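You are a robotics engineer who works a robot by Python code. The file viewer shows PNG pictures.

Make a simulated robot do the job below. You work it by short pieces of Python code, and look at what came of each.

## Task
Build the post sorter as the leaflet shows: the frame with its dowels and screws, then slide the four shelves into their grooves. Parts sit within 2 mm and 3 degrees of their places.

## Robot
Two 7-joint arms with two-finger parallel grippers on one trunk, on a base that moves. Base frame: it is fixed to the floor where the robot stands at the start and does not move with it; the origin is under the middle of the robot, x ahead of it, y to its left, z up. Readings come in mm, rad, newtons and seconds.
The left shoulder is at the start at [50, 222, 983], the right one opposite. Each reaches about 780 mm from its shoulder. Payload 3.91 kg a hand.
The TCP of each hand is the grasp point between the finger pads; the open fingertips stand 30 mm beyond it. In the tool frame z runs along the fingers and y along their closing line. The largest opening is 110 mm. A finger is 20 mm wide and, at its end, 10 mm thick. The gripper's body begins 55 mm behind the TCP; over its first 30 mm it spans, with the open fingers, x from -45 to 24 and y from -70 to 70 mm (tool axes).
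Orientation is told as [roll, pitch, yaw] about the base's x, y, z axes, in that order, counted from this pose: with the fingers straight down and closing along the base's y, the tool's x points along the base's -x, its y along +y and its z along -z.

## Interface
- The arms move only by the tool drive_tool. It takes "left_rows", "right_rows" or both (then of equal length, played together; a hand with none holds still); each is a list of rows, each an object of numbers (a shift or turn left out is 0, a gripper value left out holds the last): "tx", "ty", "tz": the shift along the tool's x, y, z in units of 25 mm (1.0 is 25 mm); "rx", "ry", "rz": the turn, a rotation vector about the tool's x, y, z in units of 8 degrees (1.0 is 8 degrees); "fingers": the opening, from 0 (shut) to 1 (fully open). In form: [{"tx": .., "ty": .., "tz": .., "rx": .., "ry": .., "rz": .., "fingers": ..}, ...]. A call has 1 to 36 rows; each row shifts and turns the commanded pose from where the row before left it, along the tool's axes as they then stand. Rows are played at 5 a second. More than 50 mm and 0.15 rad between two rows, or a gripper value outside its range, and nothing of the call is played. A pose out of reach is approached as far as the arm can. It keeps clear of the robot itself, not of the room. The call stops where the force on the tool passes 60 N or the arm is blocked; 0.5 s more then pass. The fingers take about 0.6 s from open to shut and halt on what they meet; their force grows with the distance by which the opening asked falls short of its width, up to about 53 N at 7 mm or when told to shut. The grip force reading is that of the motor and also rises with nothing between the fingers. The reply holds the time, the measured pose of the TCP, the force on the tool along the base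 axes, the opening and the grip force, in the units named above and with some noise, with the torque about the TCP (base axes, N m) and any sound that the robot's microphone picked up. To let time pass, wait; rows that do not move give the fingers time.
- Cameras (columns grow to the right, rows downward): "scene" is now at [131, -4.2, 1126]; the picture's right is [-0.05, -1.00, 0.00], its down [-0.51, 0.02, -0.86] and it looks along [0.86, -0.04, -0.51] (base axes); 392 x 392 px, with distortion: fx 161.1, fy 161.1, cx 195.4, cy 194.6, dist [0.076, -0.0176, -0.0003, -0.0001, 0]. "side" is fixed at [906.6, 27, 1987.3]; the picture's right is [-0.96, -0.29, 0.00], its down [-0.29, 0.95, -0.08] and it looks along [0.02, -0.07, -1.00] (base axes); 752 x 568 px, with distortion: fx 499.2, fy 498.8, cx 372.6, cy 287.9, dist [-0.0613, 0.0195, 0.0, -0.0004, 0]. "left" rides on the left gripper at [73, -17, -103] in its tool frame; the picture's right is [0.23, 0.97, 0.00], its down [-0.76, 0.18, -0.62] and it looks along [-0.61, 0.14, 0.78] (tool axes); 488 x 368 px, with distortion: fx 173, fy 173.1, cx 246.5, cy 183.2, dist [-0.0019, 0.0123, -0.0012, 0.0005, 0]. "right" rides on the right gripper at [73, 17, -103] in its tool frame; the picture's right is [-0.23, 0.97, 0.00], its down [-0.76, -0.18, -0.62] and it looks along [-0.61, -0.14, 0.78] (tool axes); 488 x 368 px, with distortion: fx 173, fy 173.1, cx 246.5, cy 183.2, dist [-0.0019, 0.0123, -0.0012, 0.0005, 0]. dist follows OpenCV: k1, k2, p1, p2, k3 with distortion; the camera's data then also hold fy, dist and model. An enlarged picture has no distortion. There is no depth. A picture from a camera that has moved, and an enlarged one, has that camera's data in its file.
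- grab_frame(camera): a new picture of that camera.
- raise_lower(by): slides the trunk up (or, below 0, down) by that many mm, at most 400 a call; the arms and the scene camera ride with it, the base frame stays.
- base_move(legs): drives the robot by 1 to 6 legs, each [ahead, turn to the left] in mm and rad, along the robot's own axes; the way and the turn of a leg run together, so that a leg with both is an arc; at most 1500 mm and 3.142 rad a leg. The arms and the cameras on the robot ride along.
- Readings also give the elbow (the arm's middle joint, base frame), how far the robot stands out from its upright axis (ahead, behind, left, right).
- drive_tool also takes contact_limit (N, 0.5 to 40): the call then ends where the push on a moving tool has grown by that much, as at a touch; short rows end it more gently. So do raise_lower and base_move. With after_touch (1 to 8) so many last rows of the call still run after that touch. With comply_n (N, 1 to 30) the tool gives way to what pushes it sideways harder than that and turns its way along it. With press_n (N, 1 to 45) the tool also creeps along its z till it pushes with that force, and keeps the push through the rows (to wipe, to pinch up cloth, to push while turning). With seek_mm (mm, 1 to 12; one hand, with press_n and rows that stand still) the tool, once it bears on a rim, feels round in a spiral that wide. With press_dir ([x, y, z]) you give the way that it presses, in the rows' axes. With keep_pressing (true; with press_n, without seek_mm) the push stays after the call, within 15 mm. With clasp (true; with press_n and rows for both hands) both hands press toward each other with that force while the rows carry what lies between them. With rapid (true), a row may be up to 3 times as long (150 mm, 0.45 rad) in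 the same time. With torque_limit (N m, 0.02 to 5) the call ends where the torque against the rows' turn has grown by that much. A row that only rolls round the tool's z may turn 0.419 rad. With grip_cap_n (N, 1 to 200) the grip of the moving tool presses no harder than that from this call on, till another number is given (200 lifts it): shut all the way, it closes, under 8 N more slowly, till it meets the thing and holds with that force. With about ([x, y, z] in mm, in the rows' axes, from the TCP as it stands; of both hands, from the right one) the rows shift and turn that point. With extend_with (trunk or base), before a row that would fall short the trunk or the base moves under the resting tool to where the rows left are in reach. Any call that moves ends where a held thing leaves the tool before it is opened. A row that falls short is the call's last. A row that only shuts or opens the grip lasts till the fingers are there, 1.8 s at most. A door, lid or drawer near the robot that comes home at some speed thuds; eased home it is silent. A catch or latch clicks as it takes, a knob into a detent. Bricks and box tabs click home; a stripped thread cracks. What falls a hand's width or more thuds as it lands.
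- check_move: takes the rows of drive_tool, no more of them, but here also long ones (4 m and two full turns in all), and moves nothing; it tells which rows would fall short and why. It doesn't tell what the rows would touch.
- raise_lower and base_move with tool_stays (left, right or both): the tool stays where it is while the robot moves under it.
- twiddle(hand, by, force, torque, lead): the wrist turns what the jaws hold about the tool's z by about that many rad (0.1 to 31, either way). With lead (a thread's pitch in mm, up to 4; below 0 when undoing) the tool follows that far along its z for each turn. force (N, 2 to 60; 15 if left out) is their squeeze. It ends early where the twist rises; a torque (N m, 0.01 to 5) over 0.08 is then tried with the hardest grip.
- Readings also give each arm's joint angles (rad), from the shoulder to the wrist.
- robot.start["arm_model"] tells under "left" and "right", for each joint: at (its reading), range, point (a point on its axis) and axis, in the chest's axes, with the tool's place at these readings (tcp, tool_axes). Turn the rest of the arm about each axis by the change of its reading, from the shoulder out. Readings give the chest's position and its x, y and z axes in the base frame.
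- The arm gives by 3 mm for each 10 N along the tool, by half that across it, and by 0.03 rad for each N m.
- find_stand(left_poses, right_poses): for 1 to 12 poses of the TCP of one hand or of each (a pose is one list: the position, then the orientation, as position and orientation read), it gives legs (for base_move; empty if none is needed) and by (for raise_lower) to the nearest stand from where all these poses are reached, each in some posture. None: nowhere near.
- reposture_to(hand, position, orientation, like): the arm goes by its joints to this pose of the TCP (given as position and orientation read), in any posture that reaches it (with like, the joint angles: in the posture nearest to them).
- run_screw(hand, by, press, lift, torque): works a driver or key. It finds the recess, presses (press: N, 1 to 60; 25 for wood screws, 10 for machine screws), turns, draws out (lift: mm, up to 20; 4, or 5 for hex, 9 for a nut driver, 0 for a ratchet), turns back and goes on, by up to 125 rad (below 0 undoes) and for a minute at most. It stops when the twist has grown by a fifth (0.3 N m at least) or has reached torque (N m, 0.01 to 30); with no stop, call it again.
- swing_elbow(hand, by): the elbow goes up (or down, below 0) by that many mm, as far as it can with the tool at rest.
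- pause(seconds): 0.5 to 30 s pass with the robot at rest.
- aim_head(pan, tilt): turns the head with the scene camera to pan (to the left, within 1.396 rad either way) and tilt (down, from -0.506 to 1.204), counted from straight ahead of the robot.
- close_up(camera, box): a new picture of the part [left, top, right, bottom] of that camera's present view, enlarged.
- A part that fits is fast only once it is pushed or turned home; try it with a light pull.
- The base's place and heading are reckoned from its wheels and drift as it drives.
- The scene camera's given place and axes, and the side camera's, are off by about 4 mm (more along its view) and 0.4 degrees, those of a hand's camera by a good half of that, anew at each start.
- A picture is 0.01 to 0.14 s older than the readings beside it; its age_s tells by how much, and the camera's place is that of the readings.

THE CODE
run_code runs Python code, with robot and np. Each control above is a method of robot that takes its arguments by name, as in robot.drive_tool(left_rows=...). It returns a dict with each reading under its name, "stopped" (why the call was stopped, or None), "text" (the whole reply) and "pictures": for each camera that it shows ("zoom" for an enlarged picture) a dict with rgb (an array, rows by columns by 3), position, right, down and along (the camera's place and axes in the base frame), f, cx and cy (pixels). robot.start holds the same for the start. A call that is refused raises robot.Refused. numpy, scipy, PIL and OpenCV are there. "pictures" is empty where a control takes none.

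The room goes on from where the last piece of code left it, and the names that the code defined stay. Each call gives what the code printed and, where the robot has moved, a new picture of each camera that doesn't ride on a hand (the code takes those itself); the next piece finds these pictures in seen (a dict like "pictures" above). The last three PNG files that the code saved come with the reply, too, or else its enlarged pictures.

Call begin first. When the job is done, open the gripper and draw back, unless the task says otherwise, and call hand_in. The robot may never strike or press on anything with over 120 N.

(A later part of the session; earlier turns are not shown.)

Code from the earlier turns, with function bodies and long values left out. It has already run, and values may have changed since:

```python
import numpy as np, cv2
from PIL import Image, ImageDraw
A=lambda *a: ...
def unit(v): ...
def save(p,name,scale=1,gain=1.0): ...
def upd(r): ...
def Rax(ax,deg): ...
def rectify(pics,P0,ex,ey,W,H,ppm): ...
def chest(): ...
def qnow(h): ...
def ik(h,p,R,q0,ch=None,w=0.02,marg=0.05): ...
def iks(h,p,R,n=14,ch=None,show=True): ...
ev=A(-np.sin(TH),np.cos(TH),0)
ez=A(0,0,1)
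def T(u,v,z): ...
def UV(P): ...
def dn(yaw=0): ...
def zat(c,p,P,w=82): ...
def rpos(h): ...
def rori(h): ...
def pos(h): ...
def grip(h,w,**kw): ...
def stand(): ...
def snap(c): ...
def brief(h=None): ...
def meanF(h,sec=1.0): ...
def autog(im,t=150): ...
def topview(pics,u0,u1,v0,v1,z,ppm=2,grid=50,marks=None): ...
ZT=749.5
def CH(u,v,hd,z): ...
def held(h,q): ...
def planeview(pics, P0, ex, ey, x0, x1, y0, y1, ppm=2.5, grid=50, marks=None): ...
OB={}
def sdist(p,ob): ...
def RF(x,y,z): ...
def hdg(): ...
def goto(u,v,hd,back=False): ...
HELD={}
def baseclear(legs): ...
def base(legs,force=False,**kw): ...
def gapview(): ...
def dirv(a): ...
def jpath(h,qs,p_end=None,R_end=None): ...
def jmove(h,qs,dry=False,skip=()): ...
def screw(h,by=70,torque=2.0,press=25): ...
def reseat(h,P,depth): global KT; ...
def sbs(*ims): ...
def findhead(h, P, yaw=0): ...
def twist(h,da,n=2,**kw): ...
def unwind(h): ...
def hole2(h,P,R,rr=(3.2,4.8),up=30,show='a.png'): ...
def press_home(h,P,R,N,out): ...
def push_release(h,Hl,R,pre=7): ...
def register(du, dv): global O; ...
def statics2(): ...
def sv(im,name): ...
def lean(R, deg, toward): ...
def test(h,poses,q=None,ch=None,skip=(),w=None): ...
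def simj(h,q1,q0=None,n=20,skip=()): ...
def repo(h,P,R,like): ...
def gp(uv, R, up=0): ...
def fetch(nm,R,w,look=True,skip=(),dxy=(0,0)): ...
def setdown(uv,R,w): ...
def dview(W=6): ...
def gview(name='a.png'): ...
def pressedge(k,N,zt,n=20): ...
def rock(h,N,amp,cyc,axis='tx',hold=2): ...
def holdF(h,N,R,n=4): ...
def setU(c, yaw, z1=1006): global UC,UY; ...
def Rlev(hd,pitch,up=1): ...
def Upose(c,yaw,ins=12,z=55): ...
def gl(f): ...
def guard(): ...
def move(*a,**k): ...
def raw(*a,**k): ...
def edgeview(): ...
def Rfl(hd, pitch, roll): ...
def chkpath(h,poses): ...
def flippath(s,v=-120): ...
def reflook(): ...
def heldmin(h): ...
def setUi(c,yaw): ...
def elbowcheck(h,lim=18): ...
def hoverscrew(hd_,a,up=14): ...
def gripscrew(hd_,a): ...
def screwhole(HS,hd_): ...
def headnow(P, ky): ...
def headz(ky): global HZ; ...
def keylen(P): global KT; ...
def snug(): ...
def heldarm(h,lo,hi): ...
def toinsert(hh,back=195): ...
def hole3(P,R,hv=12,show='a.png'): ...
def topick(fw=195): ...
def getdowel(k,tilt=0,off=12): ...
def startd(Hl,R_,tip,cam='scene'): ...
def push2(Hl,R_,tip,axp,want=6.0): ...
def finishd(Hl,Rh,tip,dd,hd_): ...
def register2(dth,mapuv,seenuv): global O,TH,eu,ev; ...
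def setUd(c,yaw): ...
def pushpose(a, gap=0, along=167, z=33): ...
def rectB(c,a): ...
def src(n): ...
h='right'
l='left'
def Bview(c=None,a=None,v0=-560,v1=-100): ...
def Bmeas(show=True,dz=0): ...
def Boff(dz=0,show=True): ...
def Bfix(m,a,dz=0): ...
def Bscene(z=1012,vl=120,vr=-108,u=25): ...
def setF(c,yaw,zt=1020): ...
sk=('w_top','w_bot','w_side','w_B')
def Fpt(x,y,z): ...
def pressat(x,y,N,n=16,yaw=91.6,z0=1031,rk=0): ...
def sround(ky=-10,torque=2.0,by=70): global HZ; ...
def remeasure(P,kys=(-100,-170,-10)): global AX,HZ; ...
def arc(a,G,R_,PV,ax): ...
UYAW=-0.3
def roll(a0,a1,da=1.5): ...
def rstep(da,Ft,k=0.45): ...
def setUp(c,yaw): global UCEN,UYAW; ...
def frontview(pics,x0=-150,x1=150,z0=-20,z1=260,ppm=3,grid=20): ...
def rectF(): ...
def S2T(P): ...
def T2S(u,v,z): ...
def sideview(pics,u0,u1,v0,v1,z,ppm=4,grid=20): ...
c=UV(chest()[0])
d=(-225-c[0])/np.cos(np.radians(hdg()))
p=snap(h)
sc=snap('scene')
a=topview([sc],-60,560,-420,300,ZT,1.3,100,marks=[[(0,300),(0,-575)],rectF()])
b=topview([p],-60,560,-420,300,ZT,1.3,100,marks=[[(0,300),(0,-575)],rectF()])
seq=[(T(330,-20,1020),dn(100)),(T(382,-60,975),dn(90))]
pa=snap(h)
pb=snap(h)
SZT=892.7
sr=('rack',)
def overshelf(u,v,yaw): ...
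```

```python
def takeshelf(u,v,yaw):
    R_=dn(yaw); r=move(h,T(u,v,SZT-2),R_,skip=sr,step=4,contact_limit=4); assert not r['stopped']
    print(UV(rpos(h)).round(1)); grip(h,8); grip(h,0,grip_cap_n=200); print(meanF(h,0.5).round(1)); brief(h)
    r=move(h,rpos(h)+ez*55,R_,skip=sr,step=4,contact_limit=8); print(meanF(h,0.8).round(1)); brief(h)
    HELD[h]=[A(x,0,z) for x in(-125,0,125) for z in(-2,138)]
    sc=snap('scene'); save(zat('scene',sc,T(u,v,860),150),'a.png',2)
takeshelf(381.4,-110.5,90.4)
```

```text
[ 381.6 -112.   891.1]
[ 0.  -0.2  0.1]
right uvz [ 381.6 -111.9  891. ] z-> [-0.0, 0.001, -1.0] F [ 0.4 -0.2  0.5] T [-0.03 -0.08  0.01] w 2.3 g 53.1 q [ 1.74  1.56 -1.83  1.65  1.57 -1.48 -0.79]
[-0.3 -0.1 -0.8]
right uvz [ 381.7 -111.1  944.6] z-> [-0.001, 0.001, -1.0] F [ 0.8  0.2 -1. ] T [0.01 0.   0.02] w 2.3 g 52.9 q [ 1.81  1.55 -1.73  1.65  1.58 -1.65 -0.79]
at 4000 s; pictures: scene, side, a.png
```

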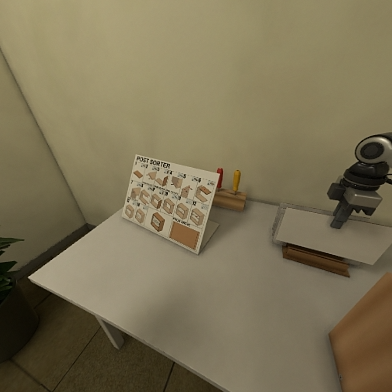

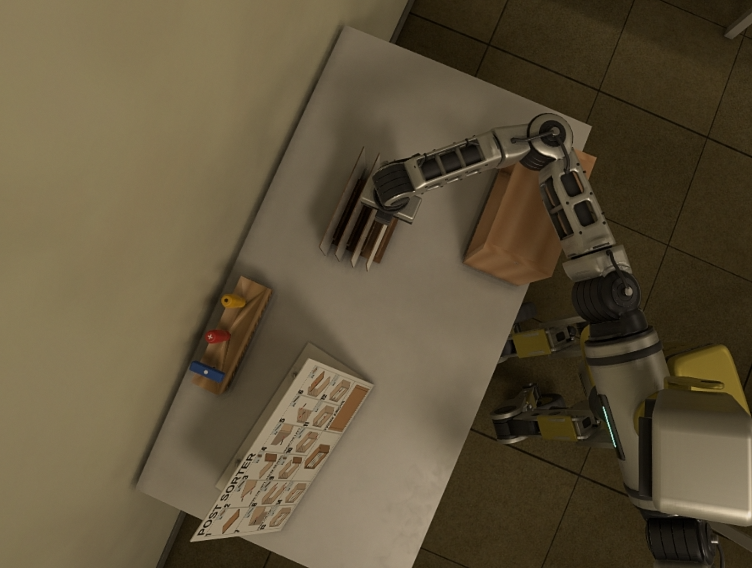

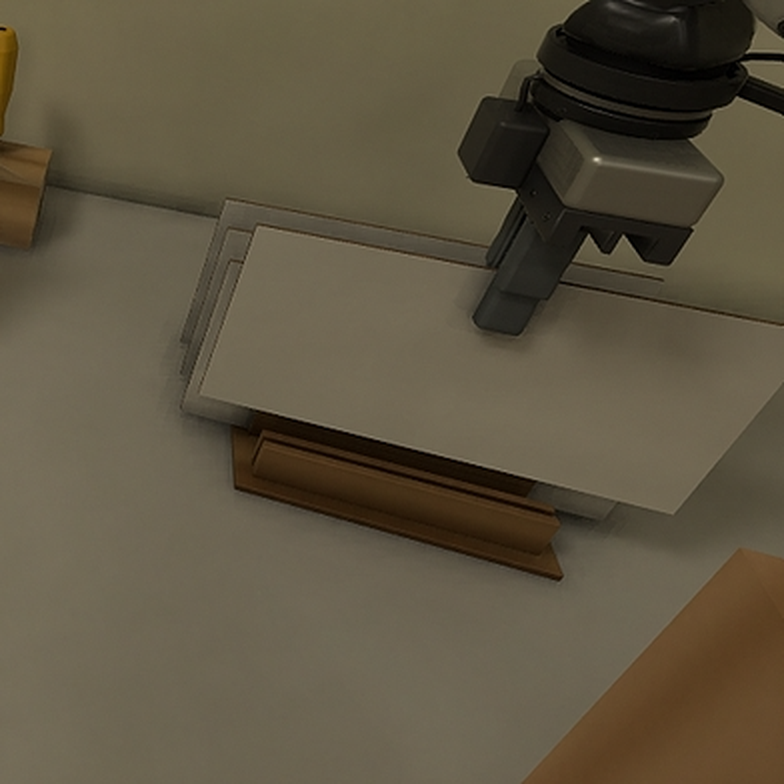

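```python
HP=hdg()
def carryseq(): return [(T(320,-60,1010),dn(100)),(RF(400,-230,1135),Rfl(hdg(),55,90))]
seq=carryseq(); q=test(h,seq,skip=sr); chkpath(h,seq)
GZ=[ZT+85,ZT+120,ZT+155,ZT+190]
ch=CH(-600,-255,0,1108)
P0_=T(-600+400,-255-230,1135)
for gz in (GZ[0],GZ[3]):
    print('gz',gz); test(h,[(P0_,Rfl(0,55,90)),(T(-170,-350,gz+90),Rfl(0,20,90)),(T(-135,-247,gz),Rfl(0,0,90)),(T(28,-247,gz),Rfl(0,0,90))],q=q,ch=ch)
    test(l,[(T(-260,-5,1130),dn(10)),(T(-130,-20,gz+140),Rlev(-15,50,-1)),(T(-45,-80,gz+50),Rlev(-30,15,-1))],ch=ch)
```

```text
[ 320.  -60. 1010.] q [ 1.71  1.52 -1.4   1.89  1.68 -1.86 -0.66] err 0.0 marg 0.15 sw 376 elb [ 173. -294. 1117.] {}
[ 231.  128. 1135.] q [ 2.17  1.1  -1.52  2.2   1.59 -1.61 -0.47] err 0.0 marg 0.19 sw 302 elb [ 217. -205. 1196.] {}
3 every row is in reach
gz 834.5
[-200. -485. 1135.] q [ 2.17  1.09 -1.52  2.2   1.59 -1.61 -0.47] err 0.0 marg 0.32 sw 302 elb [-424. -733. 1196.] {}
[-170. -350.  924.] q [ 0.77  0.61 -1.31  2.34 -0.3  -1.64 -0.25] err 5.8 marg 0.05 sw 266 elb [-369. -631.  928.] {}
[-135. -247.  834.] q [ 0.32  0.16 -1.14  1.67 -1.17 -1.15 -0.09] err 0.0 marg 0.46 sw 422 elb [-449. -508.  829.] {}
[  28. -247.  834.] q [ 0.79  0.04 -1.27  1.04 -0.92 -0.98  0.23] err 0.0 marg 0.44 sw 528 elb [-333. -469.  903.] {}
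[-260.   -5. 1130.] q [ 2.34  1.03 -1.74  1.96  2.13 -1.87  1.16] err 0.0 marg 0.14 sw 360 elb [-425.  212. 1224.] {}
[-130.  -20.  974.] q [ 1.4   1.2  -1.34  2.18  1.09 -1.15  0.79] err 0.0 marg 0.33 sw 306 elb [-425.  238. 1092.] {}
[-45. -80. 884.] q [ 0.59  0.9  -0.89  1.82  0.31 -0.31  0.72] err 0.0 marg 0.42 sw 390 elb [-430.  191.  951.] {}
gz 939.5
[-200. -485. 1135.] q [ 2.17  1.09 -1.52  2.2   1.59 -1.61 -0.47] err 0.0 marg 0.32 sw 302 elb [-424. -733. 1196.] {}
[-170. -350. 1030.] q [ 1.85  0.58 -1.88  2.44  0.44 -1.7   0.35] err 0.0 marg 0.07 sw 239 elb [-298. -623. 1173.] {}
[-135. -247.  940.] q [ 0.61  0.22 -1.27  1.94 -0.85 -1.43 -0.3 ] err 0.0 marg 0.21 sw 363 elb [-377. -522.  869.] {}
[  28. -247.  940.] q [ 0.9   0.12 -1.19  1.35 -0.67 -1.08 -0.1 ] err 0.0 marg 0.52 sw 482 elb [-313. -493.  928.] {('finger', 'w_top'): 17}
[-260.   -5. 1130.] q [ 2.34  1.03 -1.74  1.96  2.13 -1.87  1.16] err 0.0 marg 0.14 sw 360 elb [-425.  212. 1224.] {}
[-130.  -20. 1080.] q [ 1.79  1.15 -1.39  2.1   1.39 -1.32  0.72] err 0.0 marg 0.29 sw 327 elb [-415.  231. 1141.] {}
[-45. -80. 990.] q [ 0.9   1.02 -0.99  1.98  0.58 -0.49  0.71] err 0.0 marg 0.39 sw 356 elb [-410.  212. 1011.] {}
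at 4000 s; pictures: scene, side
```

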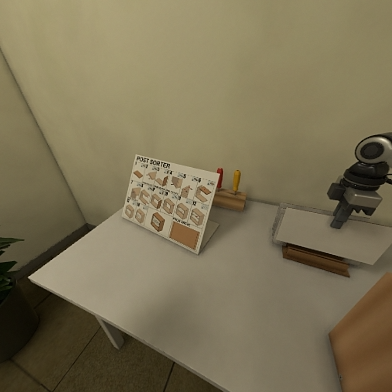

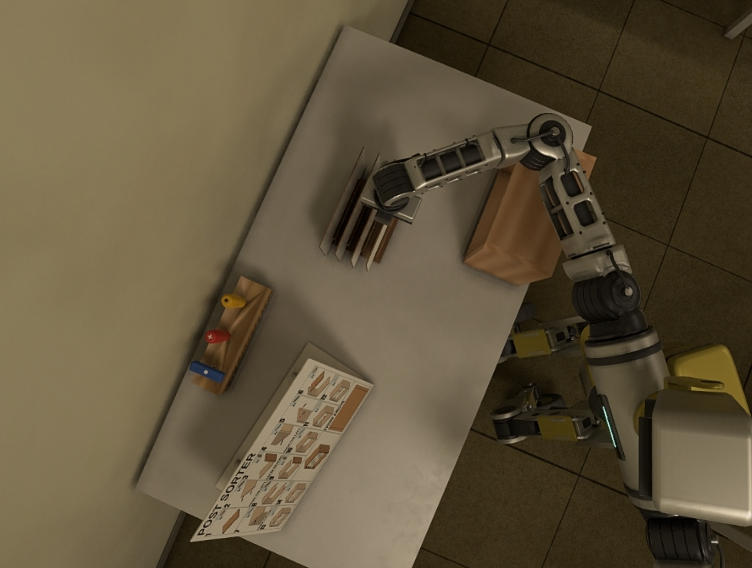

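```python
for P,R in seq: move(h,P,R,step=25,skip=sr)
elbowcheck(h); print(heldmin(h))
legs=[[-490,0],[0,np.radians(-hdg())]]; print(baseclear(legs))
base(legs); stand(); brief()
sc=snap('scene'); z=zat('scene',sc,Fpt(-75,0,870),170)
a=topview([sc,z],-40,220,-420,-80,989.5,2.5,20,marks=[rectF()]); b=topview([sc,z],-40,220,-420,-80,ZT,2.5,20,marks=[rectF()])
sv(sbs(a,b),'a.png')
```

```text
elbow [ 218. -204. 1194.] clear 89 [ 2.15  1.1  -1.49  2.2   1.59 -1.62 -0.47]
272.4885699866669
{('rightheld', 'w_top'): 27, ('rightheld', 'w_side'): 27}
  near: {('rightheld', 'w_top'): 27, ('rightheld', 'w_side'): 27}
stand uv [-598. -257. 1109.] heading -0.1
left uvz [-259.4   -8.2 1130.3] z-> [-0.001, -0.003, -1.0] F [ 0.8 -0.7 -1.6] T [0.02 0.   0.  ] w 39.9 g 0.0 q [ 2.45  1.02 -1.87  1.96  2.16 -1.82  1.13]
right uvz [-199.7 -486.7 1134.4] z-> [0.573, 0.002, -0.82] F [ 0.3 -0.4 -1.3] T [0.01 0.02 0.  ] w 2.3 g 53.0 q [ 2.15  1.1  -1.49  2.2   1.59 -1.62 -0.46]
at 4009 s; pictures: scene, side, a.png
```

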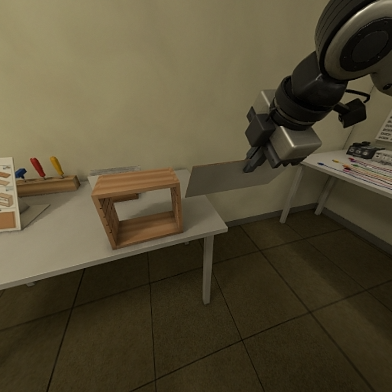

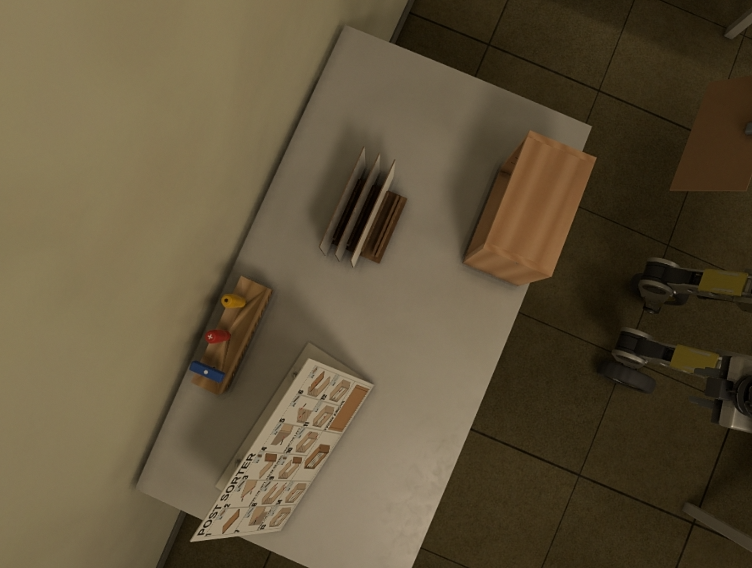

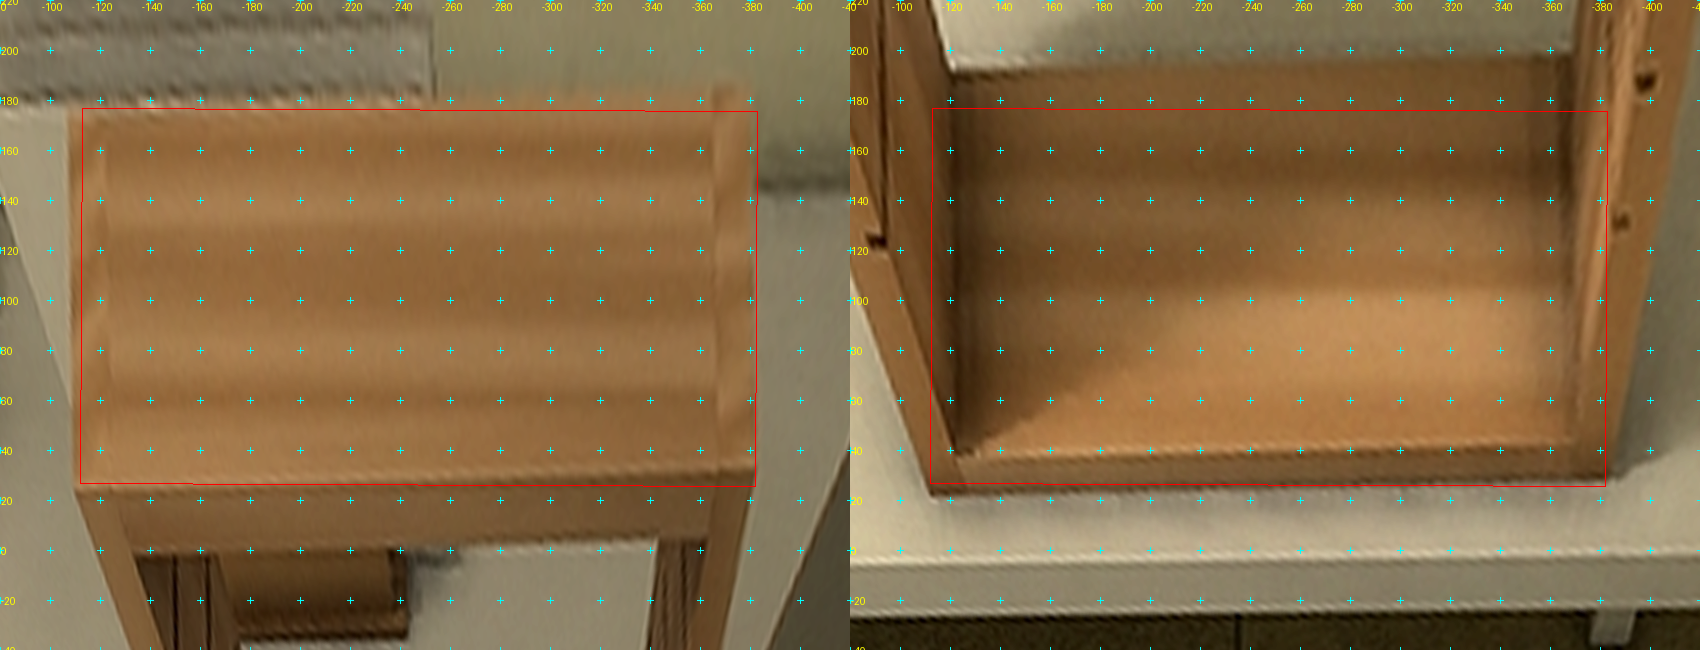

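```python
setUp((102,-246.5),1.7)
Rs=Rfl(UYAW,0,-90)
sd=snap('side'); save(zat('side',sd,T2S(435,-112,860),190),'a.png',1.2)
iks(h,Fpt(-75-160,0,GZ[0]),Rs); print(); iks(h,Fpt(-73,0,GZ[0]),Rs)
```

```text
q [ 0.27  0.17 -1.09  1.69  1.95  1.07 -0.11] margin 0.57 elbow [ -48. -493.  826.]
q [-0.05 -0.09 -0.69  1.69  1.66  0.66 -0.24] margin 0.31 elbow [-120. -406.  813.]
q [ 0.88  0.26 -1.79  1.69 -0.74 -1.58 -2.89] margin 0.11 elbow [  80. -540.  918.]
q [ 0.09  0.05 -0.87  1.69 -1.34 -0.86  2.95] margin 0.05 elbow [ -89. -452.  813.]

q [ 0.69  0.01 -1.07  1.06  2.07  0.85  0.16] margin 0.41 elbow [  67. -466.  885.]
q [ 1.04  0.07 -1.72  1.06 -0.61 -1.12 -2.69] margin 0.31 elbow [ 122. -493.  954.]
at 4009 s; pictures: a.png
```

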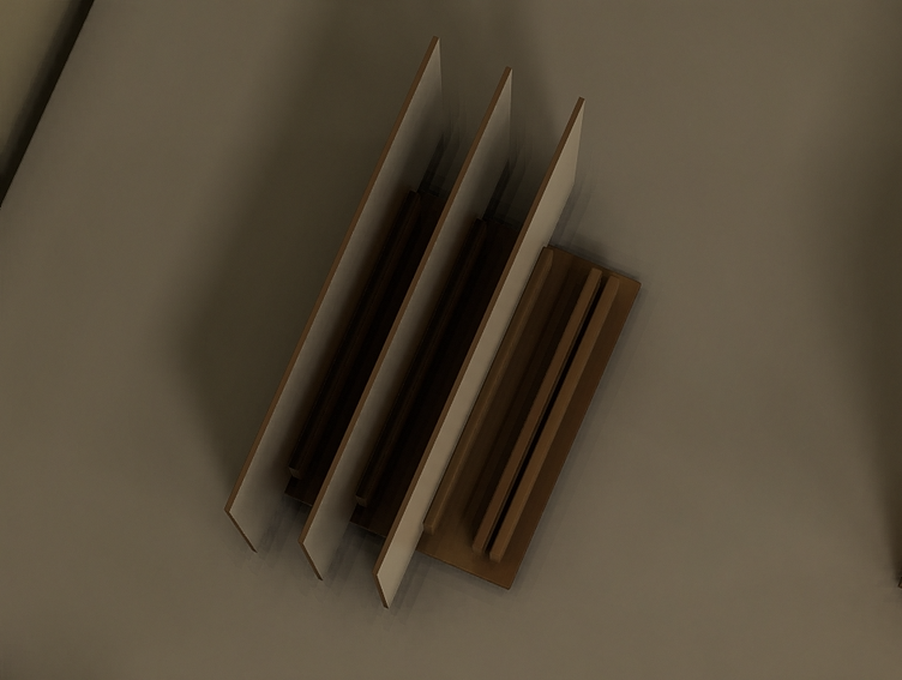

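```python
Pq=T(-170,-330,940)
q1,e,ea,pts=ik(h,Pq,Rs,A(0.4,0.4,-1.1,2.0,2.2,1.2,-0.2)); print(q1,e,UV(pts[3]).round())
jmove(h,[qnow(h),q1],dry=True)
W=jpath(h,[qnow(h),q1]); Hs=np.array([[UV(P+Q@x) for x in HELD[h]] for P,Q,_ in W]).reshape(-1,3); print(Hs.min(0).round(),Hs.max(0).round())
test(h,[(Fpt(-75-165,0,GZ[0]),Rs),(Fpt(-73,0,GZ[0]),Rs)],q=q1)
```

```text
[ 0.17  0.37 -0.92  2.24  2.2   1.13 -0.5 ] 0.004405396201612229 [-488. -571.  832.]
jmove 40 rows; box [-259. -464.  940.] [-163. -197. 1122.] near {('held', 'arm'): -15}
[-277. -588.  890.] [  -7.  -24. 1272.]
[-138. -254.  834.] q [ 0.18  0.13 -0.99  1.71  1.88  0.98 -0.15] err 0.0 marg 0.52 sw 415 elb [-485. -501.  818.] {}
[  29. -249.  834.] q [ 0.65 -0.01 -0.99  1.06  2.01  0.8   0.13] err 0.0 marg 0.39 sw 525 elb [-361. -458.  878.] {}
at 4009 s; pictures: none, as the robot has not moved
```

```python
move(l,T(-200,140,1080),dn(10),step=25)
jmove(h,[qnow(h),q1],dry=True)
Pq=T(-185,-330,940); q1,e,ea,pts=ik(h,Pq,Rs,A(0.4,0.4,-1.1,2.0,2.2,1.2,-0.2)); print(q1)
jmove(h,[qnow(h),q1],dry=True)
repo(h,Pq,Rs,q1); brief()
save(zat('scene',snap('scene'),pos(h),200),'a.png',2)
```

```text
!err left [ 1.3   3.03 -2.4 ] 0.001
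jmove 40 rows; box [-259. -464.  940.] [-162. -197. 1122.] near {}
[ 0.09  0.34 -0.89  2.28  2.16  1.09 -0.54]
jmove 40 rows; box [-271. -463.  940.] [-177. -193. 1121.] near {}
Traceback (most recent call last):
  File "code353", line 5, in <module>
    repo(h,Pq,Rs,q1); brief()
    ~~~~^^^^^^^^^^^^
  File "code138", line 2, in repo
    r=upd(robot.reposture_to(hand=h,position=[float(x) for x in P],orientation=[float(x) for x in R2o(R)],like=[float(x) for x in like])); resync()
          ~~~~~~~~~~~~~~~~~~^^^^^^^^^^^^^^^^^^^^^^^^^^^^^^^^^^^^^^^^^^^^^^^^^^^^^^^^^^^^^^^^^^^^^^^^^^^^^^^^^^^^^^^^^^^^^^^^^^^^^^^^^^^^
Refused: it found no way there; nothing moved
at 4011 s; pictures: scene, side
```

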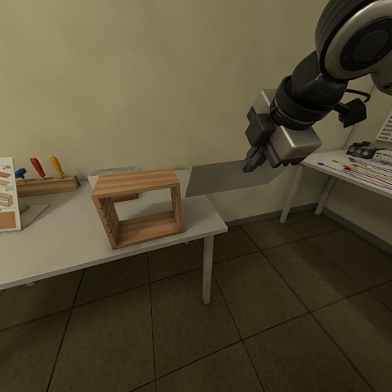

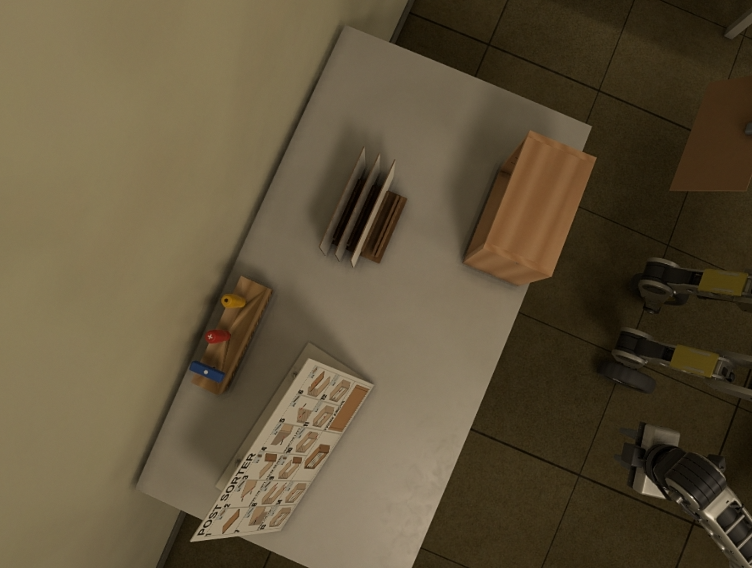

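```python
seq=[(T(-150,-450,1100),Rfl(0,35,90)),(T(-150,-420,1070),Rfl(0,25,135)),(T(-150,-380,1020),Rfl(0,15,180)),(T(-150,-320,960),Rfl(0,8,225)),(T(-150,-280,900),Rfl(0,2,270)),(Fpt(-75-160,0,GZ[0]),Rs),(Fpt(-73,0,GZ[0]),Rs)]
test(h,seq); chkpath(h,seq)
for Pq in (T(-120,-450,980),T(-150,-400,1000)):
    q1,e,ea,pts=ik(h,Pq,Rs,A(0.8,0.8,-1.2,2.0,2.5,1.0,-0.2)); print(q1,e); jmove(h,[qnow(h),q1],dry=True)
```

```text
[-150. -450. 1100.] q [ 1.93  1.03 -1.53  2.34  1.01 -1.45 -0.23] err 0.0 marg 0.17 sw 264 elb [-389. -724. 1169.] {}
[-150. -420. 1070.] q [ 1.79  0.93 -1.61  2.45  0.63 -1.51 -0.8 ] err 0.0 marg 0.07 sw 238 elb [-360. -706. 1150.] {}
[-150. -380. 1020.] q [ 1.35  0.75 -1.54  2.44  0.07 -1.68 -1.59] err 0.0 marg 0.06 sw 240 elb [-323. -668. 1059.] {}
[-150. -320.  960.] q [ 0.96  0.51 -1.49  2.24 -0.43 -1.69 -2.49] err 0.0 marg 0.13 sw 291 elb [-327. -607.  955.] {}
[-150. -280.  900.] q [ 1.17  0.31 -1.94  1.99 -0.47 -1.81 -2.87] err 0.0 marg 0.13 sw 352 elb [-285. -552.  988.] {}
[-133. -253.  834.] q [ 0.92  0.24 -1.84  1.7  -0.7  -1.61 -2.86] err 0.0 marg 0.14 sw 418 elb [-318. -533.  927.] {}
[  29. -249.  834.] q [ 1.09  0.06 -1.82  1.06 -0.54 -1.15 -2.64] err 0.0 marg 0.27 sw 525 elb [-286. -479.  966.] {}
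12 every row is in reach
[ 0.48  0.92 -0.91  2.31  2.6   1.1  -0.19] 0.00636393268979553
jmove 35 rows; box [-231. -467.  980.] [-115. -277. 1138.] near {('held', 'w_top'): 9}
[ 0.37  0.65 -0.81  2.41  2.56  1.22 -0.5 ] 0.012473250635869017
jmove 39 rows; box [-268. -465. 1000.] [-146. -237. 1168.] near {}
at 4011 s; pictures: scene, side
```

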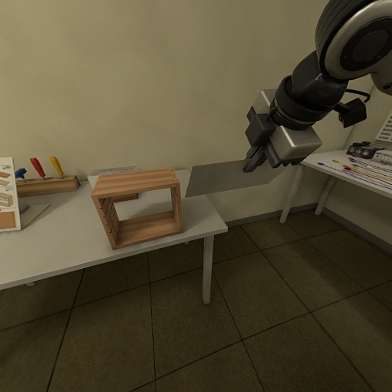

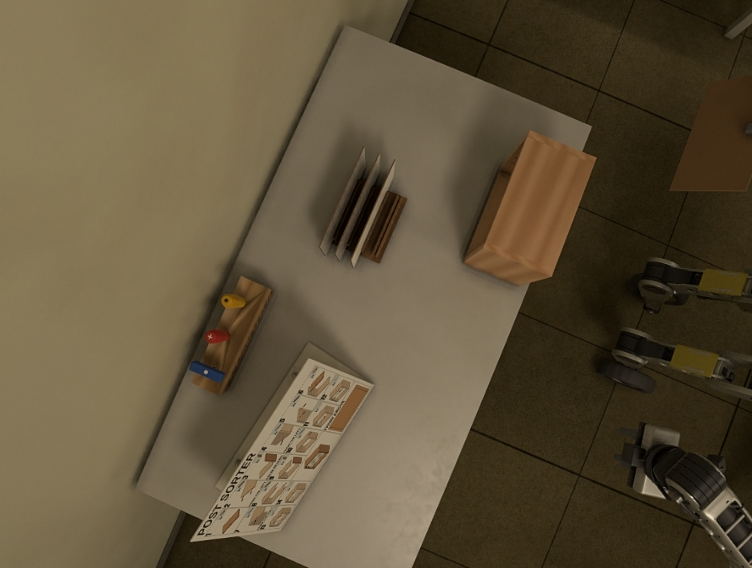

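```python
seq=[(T(-160,-450,1090),Rfl(0,35,90)),(T(-160,-400,1030),Rfl(0,25,135)),(T(-160,-350,980),Rfl(0,15,180)),(T(-160,-300,930),Rfl(0,8,225)),(T(-155,-265,880),Rfl(0,2,270)),(Fpt(-75-160,0,GZ[0]),Rs)]
test(h,seq)
assert chkpath(h,seq)
for P,R in seq:
    move(h,P,R,step=20,astep=0.1); print(qnow(h),min(int(sdist(held(h,x),OB[k])) for x in HELD[h] for k in sk))
brief(h)
seqL=[(T(-140,40,GZ[0]+150),Rlev(-15,50,-1)),(T(-60,-55,GZ[0]+62),Rlev(-30,15,-1))]
test(l,seqL)
grip(l,0,grip_cap_n=10)
for P,R in seqL: move(l,P,R,step=20)
upd(robot.pause(seconds=0.5)); pl=snap(l); print(UV(pl['position']).round(1)); save(pl,'a.png',2)
```

```text
[-160. -450. 1090.] q [ 1.91  1.04 -1.54  2.39  0.99 -1.46 -0.19] err 0.0 marg 0.12 sw 252 elb [-392. -726. 1165.] {}
[-160. -400. 1030.] q [ 1.59  0.84 -1.58  2.46  0.45 -1.62 -0.76] err 2.2 marg 0.05 sw 233 elb [-335. -688. 1113.] {}
[-160. -350.  980.] q [ 0.8   0.56 -1.19  2.38 -0.29 -1.68 -1.94] err 0.0 marg 0.06 sw 255 elb [-356. -621.  930.] {}
[-160. -300.  930.] q [ 0.76  0.43 -1.42  2.17 -0.6  -1.63 -2.56] err 0.0 marg 0.20 sw 309 elb [-354. -585.  908.] {}
[-155. -265.  880.] q [ 1.06  0.27 -1.89  1.92 -0.55 -1.79 -2.92] err 0.0 marg 0.09 sw 369 elb [-298. -540.  959.] {}
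[-133. -253.  834.] q [ 0.92  0.25 -1.84  1.7  -0.7  -1.61 -2.86] err 0.0 marg 0.14 sw 418 elb [-319. -533.  926.] {}
10 every row is in reach
[ 1.97  1.04 -1.61  2.4   0.99 -1.43 -0.18] 79
[ 1.91  0.81 -1.9   2.48  0.52 -1.51 -0.55] 68
[ 1.91  0.41 -2.22  2.38  0.26 -1.7  -0.92] 60
[ 1.87 -0.04 -2.44  2.16  0.32 -1.83 -1.34] 38
[ 1.62 -0.15 -2.48  1.91  0.18 -1.93 -2.16] 41
[ 1.41 -0.09 -2.46  1.69 -0.06 -1.84 -2.28] 21
right uvz [-132.1 -254.3  834.6] z-> [1.0, 0.031, 0.0] F [ 0.6  0.  -0.9] T [0.02 0.07 0.02] w 2.3 g 53.0 q [ 1.41 -0.09 -2.46  1.69 -0.06 -1.84 -2.28]
[-140.   40.  984.] q [ 1.28  1.4  -1.19  2.17  1.22 -1.07  0.57] err 0.0 marg 0.35 sw 310 elb [-479.  254. 1101.] {}
[-60. -55. 896.] q [ 0.5   0.99 -0.8   1.88  0.42 -0.28  0.63] err 0.0 marg 0.40 sw 377 elb [-452.  206.  967.] {}
[-172.6  -10.2  851.8]
at 4029 s; pictures: scene, side, a.png
```

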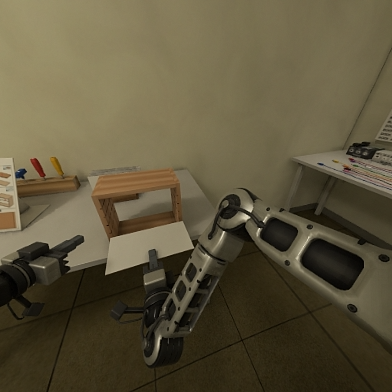

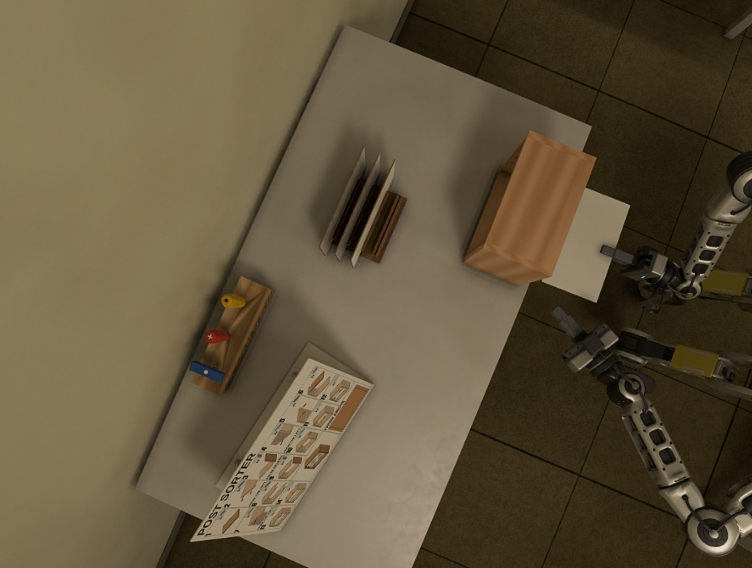

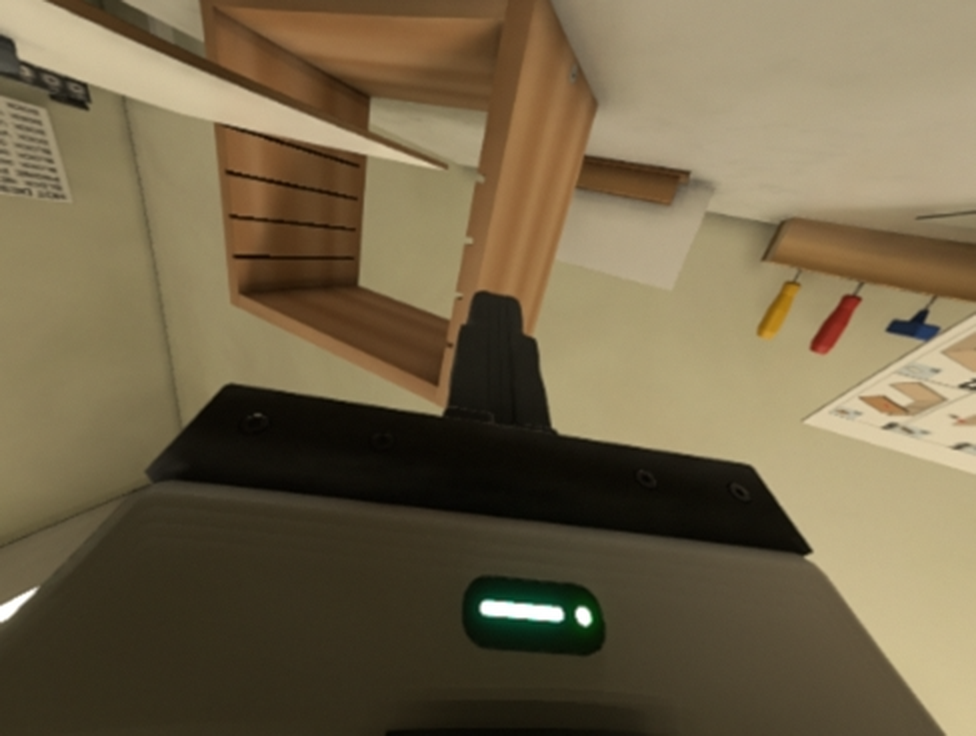

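```python
SX,SD0=0.0,-2.0   # shelf's middle along tool x, its near edge along tool z
def shelfpts(side):  # leading corner of the left (+1) or right (-1) end: top, bottom; and a point back along the end
    R_=rori(h); P=rpos(h); sg=np.sign(R_[:,0]@ev)*side; up=np.sign(R_[:,1]@ez)
    f=lambda x,y,z:P+R_@A(SX+sg*x,up*y,SD0+z)
    return [f(125,1.4,100),f(125,1.4,140),f(95,1.4,140)],[f(125,1.4,140),f(125,-1.4,140),f(125,-1.4,100)]
def mouth(side,gz): return [Fpt(-75,side*120,gz+8),Fpt(-75,side*120,gz+1.85),Fpt(-75,side*125.5,gz+1.85),Fpt(-75,side*125.5,gz-1.85),Fpt(-75,side*120,gz-1.85),Fpt(-75,side*120,gz-8)]
def lookat(p,P,W,ppm):   # upright view square to the line of sight
    d=unit(P-np.array(p['position'])); ex=unit(np.cross(d,ez)); ey=np.cross(ex,d)
    im=Image.fromarray(autog(rectify([p],P-ex*W+ey*W*0.6,ex,-ey,2*W,1.2*W,ppm))); c=np.array(p['position'])
    def xy(Q):
        q=c+(Q-c)*((P-c)@d)/((Q-c)@d)-P; return ((q@ex+W)*ppm,(W*0.6-q@ey)*ppm)
    return im,xy
def endviews(gz,W=24,ppm=14,lines=True,du=-8,cams=(l,'scene')):
    rows=[]
    for c in cams:
        p=snap(c); ims=[]
        for side in(1,-1):
            P=Fpt(-75+du,side*123,gz); dist=np.linalg.norm(P-np.array(p['position']))
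            z=zat(c,p,P,max(40,min(120,173*3.2*W/dist))); im,xy=lookat(z,P,W,ppm); d=ImageDraw.Draw(im)
            if lines:
                d.line([xy(q) for q in mouth(side,gz)],fill='cyan')
                for L_ in shelfpts(side): d.line([xy(q) for q in L_],fill='red')
            d.text((3,3),c+(' L' if side>0 else ' R'),fill='yellow'); ims.append(np.array(im))
        rows.append(sbs(*ims))
    sv(np.vstack(rows),'a.png')
endviews(GZ[0],W=28,ppm=12,du=-11)
```

```text
at 4029 s; pictures: a.png
```

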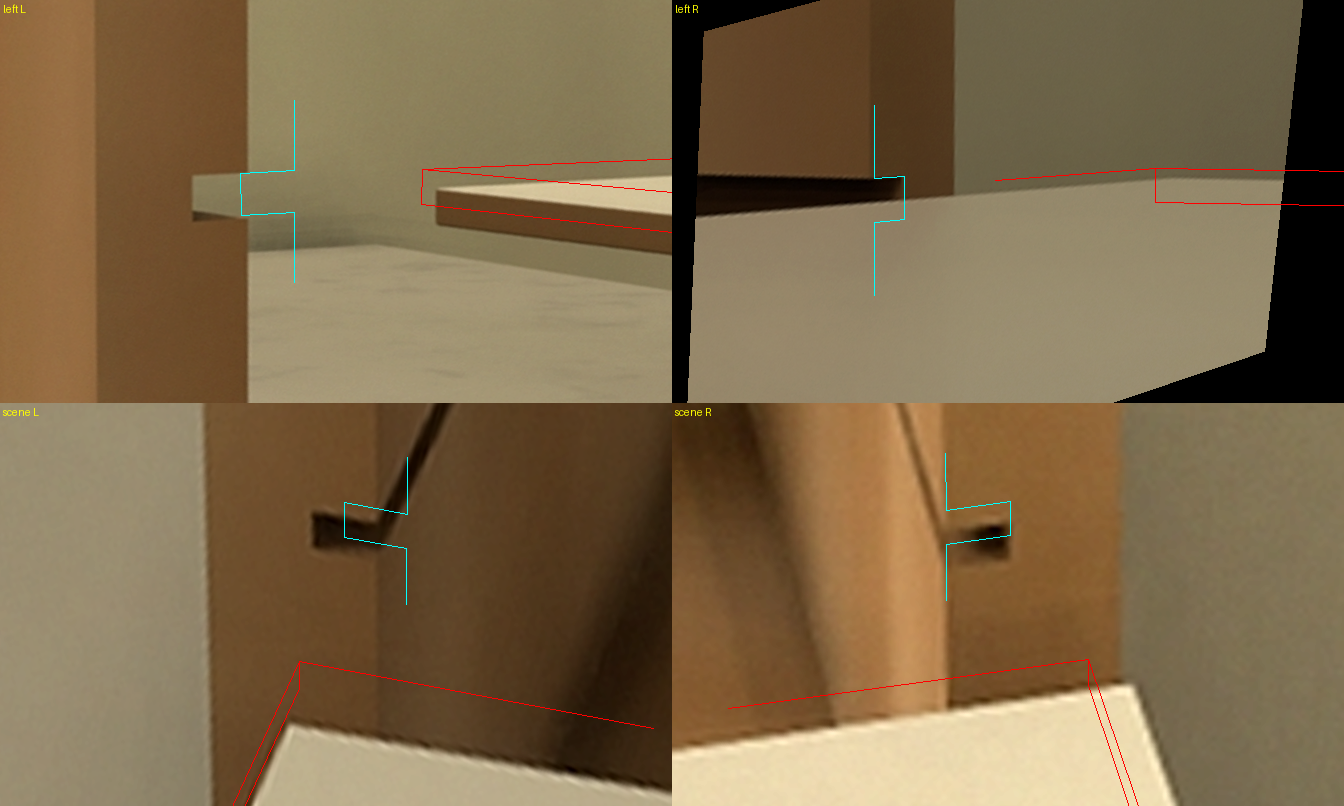

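```python
VW={}
def endviews(gz,W=24,ppm=14,lines=True,du=-8,cams=(l,'scene')):
    rows=[]
    for i,c in enumerate(cams):
        p=snap(c); ims=[]
        for j,side in enumerate((1,-1)):
            P=Fpt(-75+du,side*123,gz); dist=np.linalg.norm(P-np.array(p['position']))
            z=zat(c,p,P,max(40,min(120,173*3.2*W/dist))); im,xy=lookat(z,P,W,ppm); d=ImageDraw.Draw(im)
            VW[i,side]=(np.array(z['position']),P,W,ppm,j*im.size[0],i*im.size[1])
            if lines:
                d.line([xy(q) for q in mouth(side,gz)],fill='cyan')
                for L_ in shelfpts(side): d.line([xy(q) for q in L_],fill='red')
            d.text((3,3),c+(' L' if side>0 else ' R'),fill='yellow'); ims.append(np.array(im))
        rows.append(sbs(*ims))
    sv(np.vstack(rows),'a.png')
def vray(i,side,x,y):
    c,P,W,ppm,x0,y0=VW[i,side]; d=unit(P-c); ex=unit(np.cross(d,ez)); ey=np.cross(ex,d)
    return c,unit(P+ex*((x-x0)/ppm-W)+ey*(W*0.6-(y-y0)/ppm)-c)
def vtri(side,a,b):
    M=np.zeros((3,3)); v=np.zeros(3); R=[vray(0,side,*a),vray(1,side,*b)]
    for c,d in R: N=np.eye(3)-np.outer(d,d); M+=N; v+=N@c
    X=np.linalg.solve(M,v); c,d=R[0]; X0=c+d*((X-c)@d); return X0,np.linalg.norm(X0-X)*2
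def FC(P): d=P-Fpt(-75,0,0); return A(d@dirv(UYAW),d@dirv(UYAW+90),P[2])
def offs(side,ma,mb,sa,sb_):
    M,e1=vtri(side,ma,mb); S,e2=vtri(side,sa,sb_); d=FC(S)-FC(M)-A(0,side*5,-0.45)
    print('side',side,'mouth',FC(M).round(1),'%.1f'%e1,'shelf',FC(S).round(1),'%.1f'%e2,'-> shelf is off by',d.round(2)); return d
endviews(GZ[0],W=28,ppm=12,du=-11)
dL=offs(1,(248,173),(378,523),(437,189),(289,724)); dR=offs(-1,(870,178),(946,529),(1155,179),(1133,684))
```

```text
side 1 mouth [  1.3 124.  836.2] 2.3 shelf [-26.1 123.6 836.5] 2.4 -> shelf is off by [-27.39  -5.42   0.73]
side -1 mouth [   0.  -119.2  836.4] 1.7 shelf [ -21.2 -130.2  836.3] 2.7 -> shelf is off by [-21.16  -6.02   0.35]
at 4029 s; pictures: a.png
```

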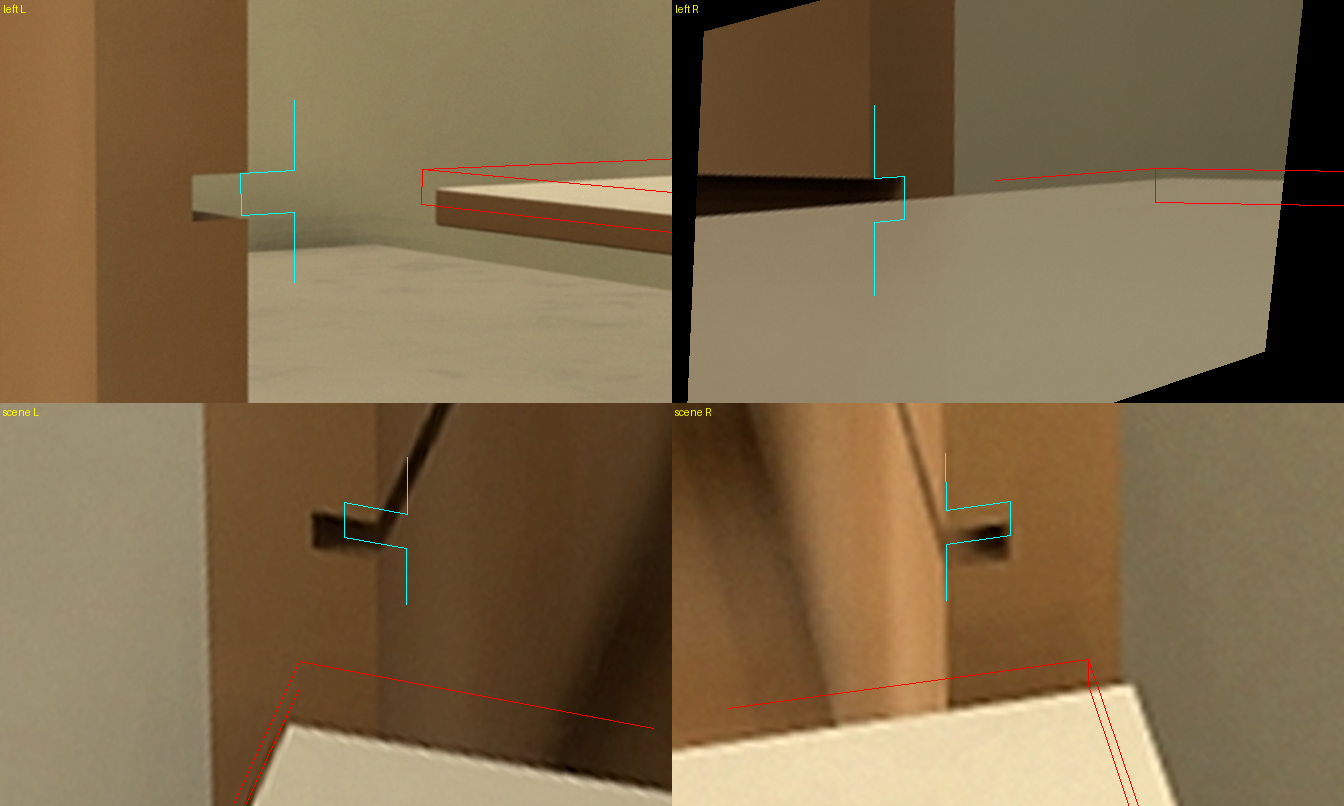

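```python
def shelffix(dL,dR,gap,gain=1.0):
    R_=rori(h); P=rpos(h); C=P+R_@A(SX,0,SD0+140); m=(dL+dR)/2
    yaw=np.degrees((dR[0]-dL[0])/250); rl=np.degrees((dL[2]-dR[2])/250)
    Q=Rax(ez,-yaw*gain)@Rax(dirv(UYAW),-rl*gain); C2=C+dirv(UYAW)*(-gap-m[0])-dirv(UYAW+90)*m[1]*gain-ez*m[2]*gain
    print('yaw %.2f roll %.2f'%(yaw,rl)); move(h,C2+Q@(P-C),Q@R_,skip=sk,step=4); upd(robot.pause(seconds=0.5)); brief(h)
setUp(UV(Fpt(0.6,2.4,0))[:2],1.4)
shelffix(dL,dR,4)
endviews(GZ[0],W=14,ppm=24,du=-2,lines=False)
```

```text
yaw 1.43 roll 0.09
right uvz [-114.3 -247.1  834.5] z-> [1.0, 0.008, 0.0] F [ 0.   0.  -1.1] T [ 0.02  0.07 -0.03] w 2.3 g 53.2 q [ 1.31 -0.   -2.3   1.6  -0.2  -1.77 -2.44]
at 4032 s; pictures: scene, side, a.png
```

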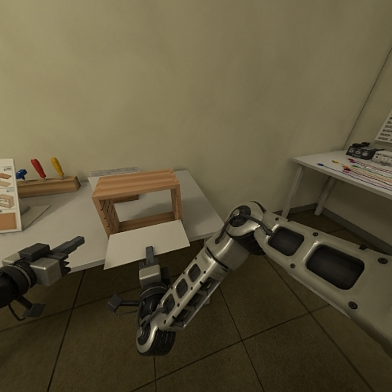

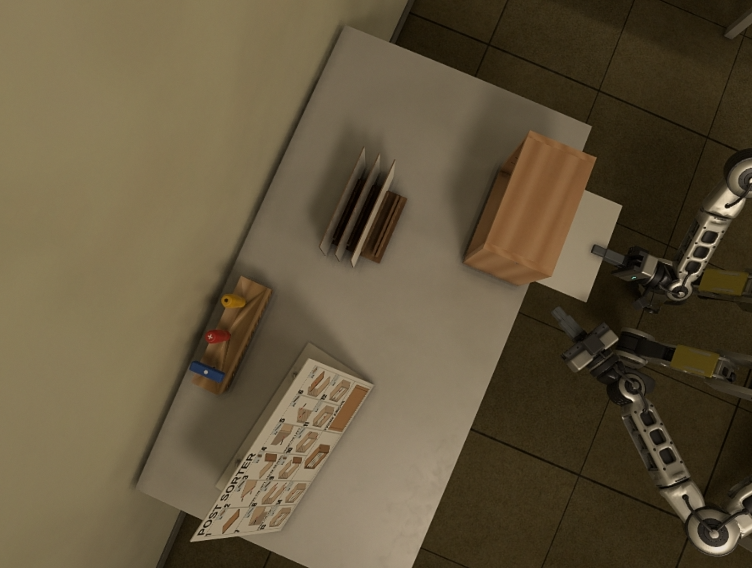

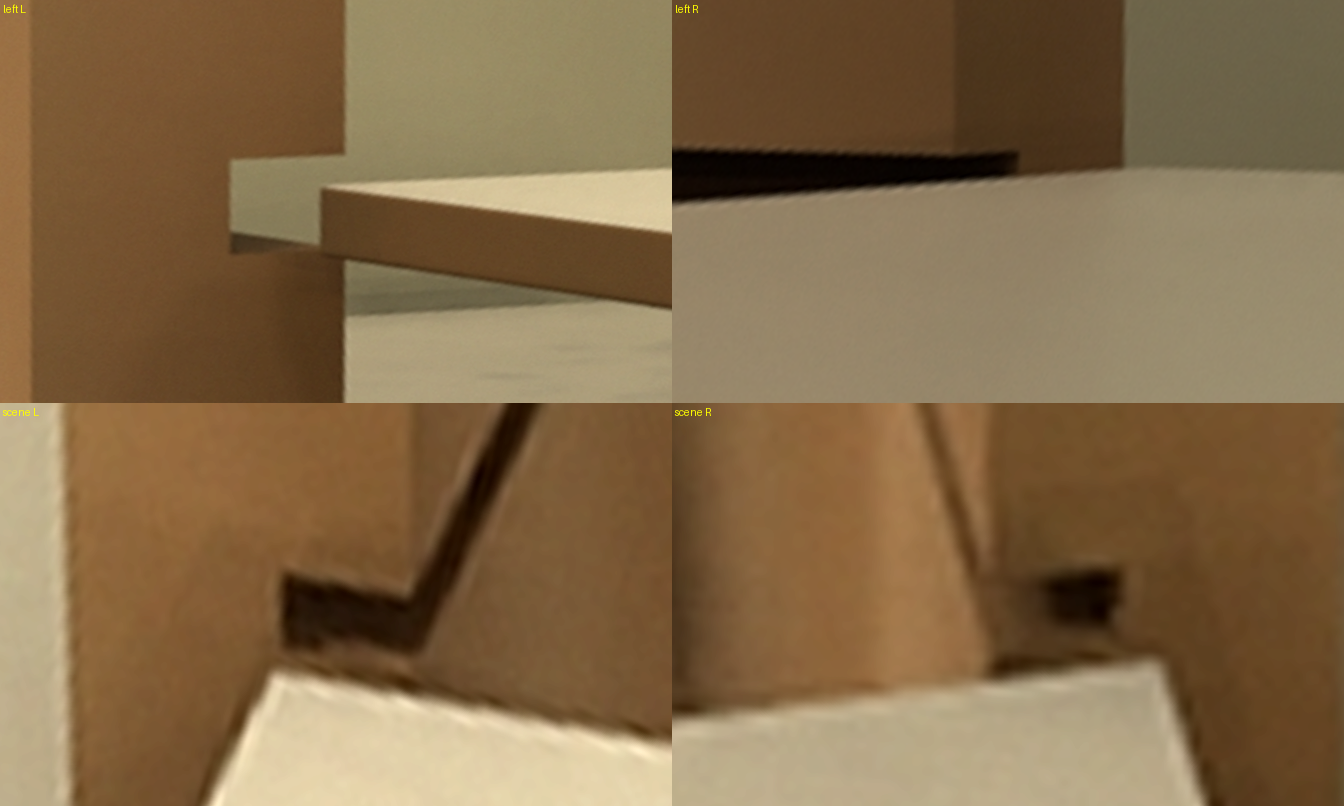

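```python
def offs(side,ma,mb,sa,sb_):
    M,e1=vtri(side,ma,mb); S,e2=vtri(side,sa,sb_); d=FC(S)-FC(M)-A(0,-side*0.5,-0.6)
    print('side',side,'mouth',FC(M).round(1),'%.1f'%e1,'shelf',FC(S).round(1),'%.1f'%e2,'-> shelf is off by',d.round(2)); return d
dL=offs(1,(230,159),(282,574),(321,187),(273,672)); dR=offs(-1,(1018,152),(1122,566),(1128,168),(1163,658))
shelffix(dL,dR,2)
endviews(GZ[0],W=14,ppm=24,du=-2,lines=False)
```

```text
side 1 mouth [ -0.1 127.  836.3] 2.3 shelf [ -5.3 125.8 835.4] 2.2 -> shelf is off by [-5.26 -0.73 -0.28]
side -1 mouth [  -0.1 -127.4  836.4] 1.7 shelf [  -5.  -128.   835.8] 2.1 -> shelf is off by [-4.91 -1.1  -0.01]
yaw 0.08 roll -0.06
right uvz [-111.5 -245.9  834.5] z-> [1.0, 0.006, 0.0] F [-0.  -0.8 -1.1] T [-0.    0.07  0.04] w 2.3 g 53.5 q [ 1.3   0.   -2.29  1.59 -0.22 -1.76 -2.45]
at 4033 s; pictures: scene, side, a.png
```

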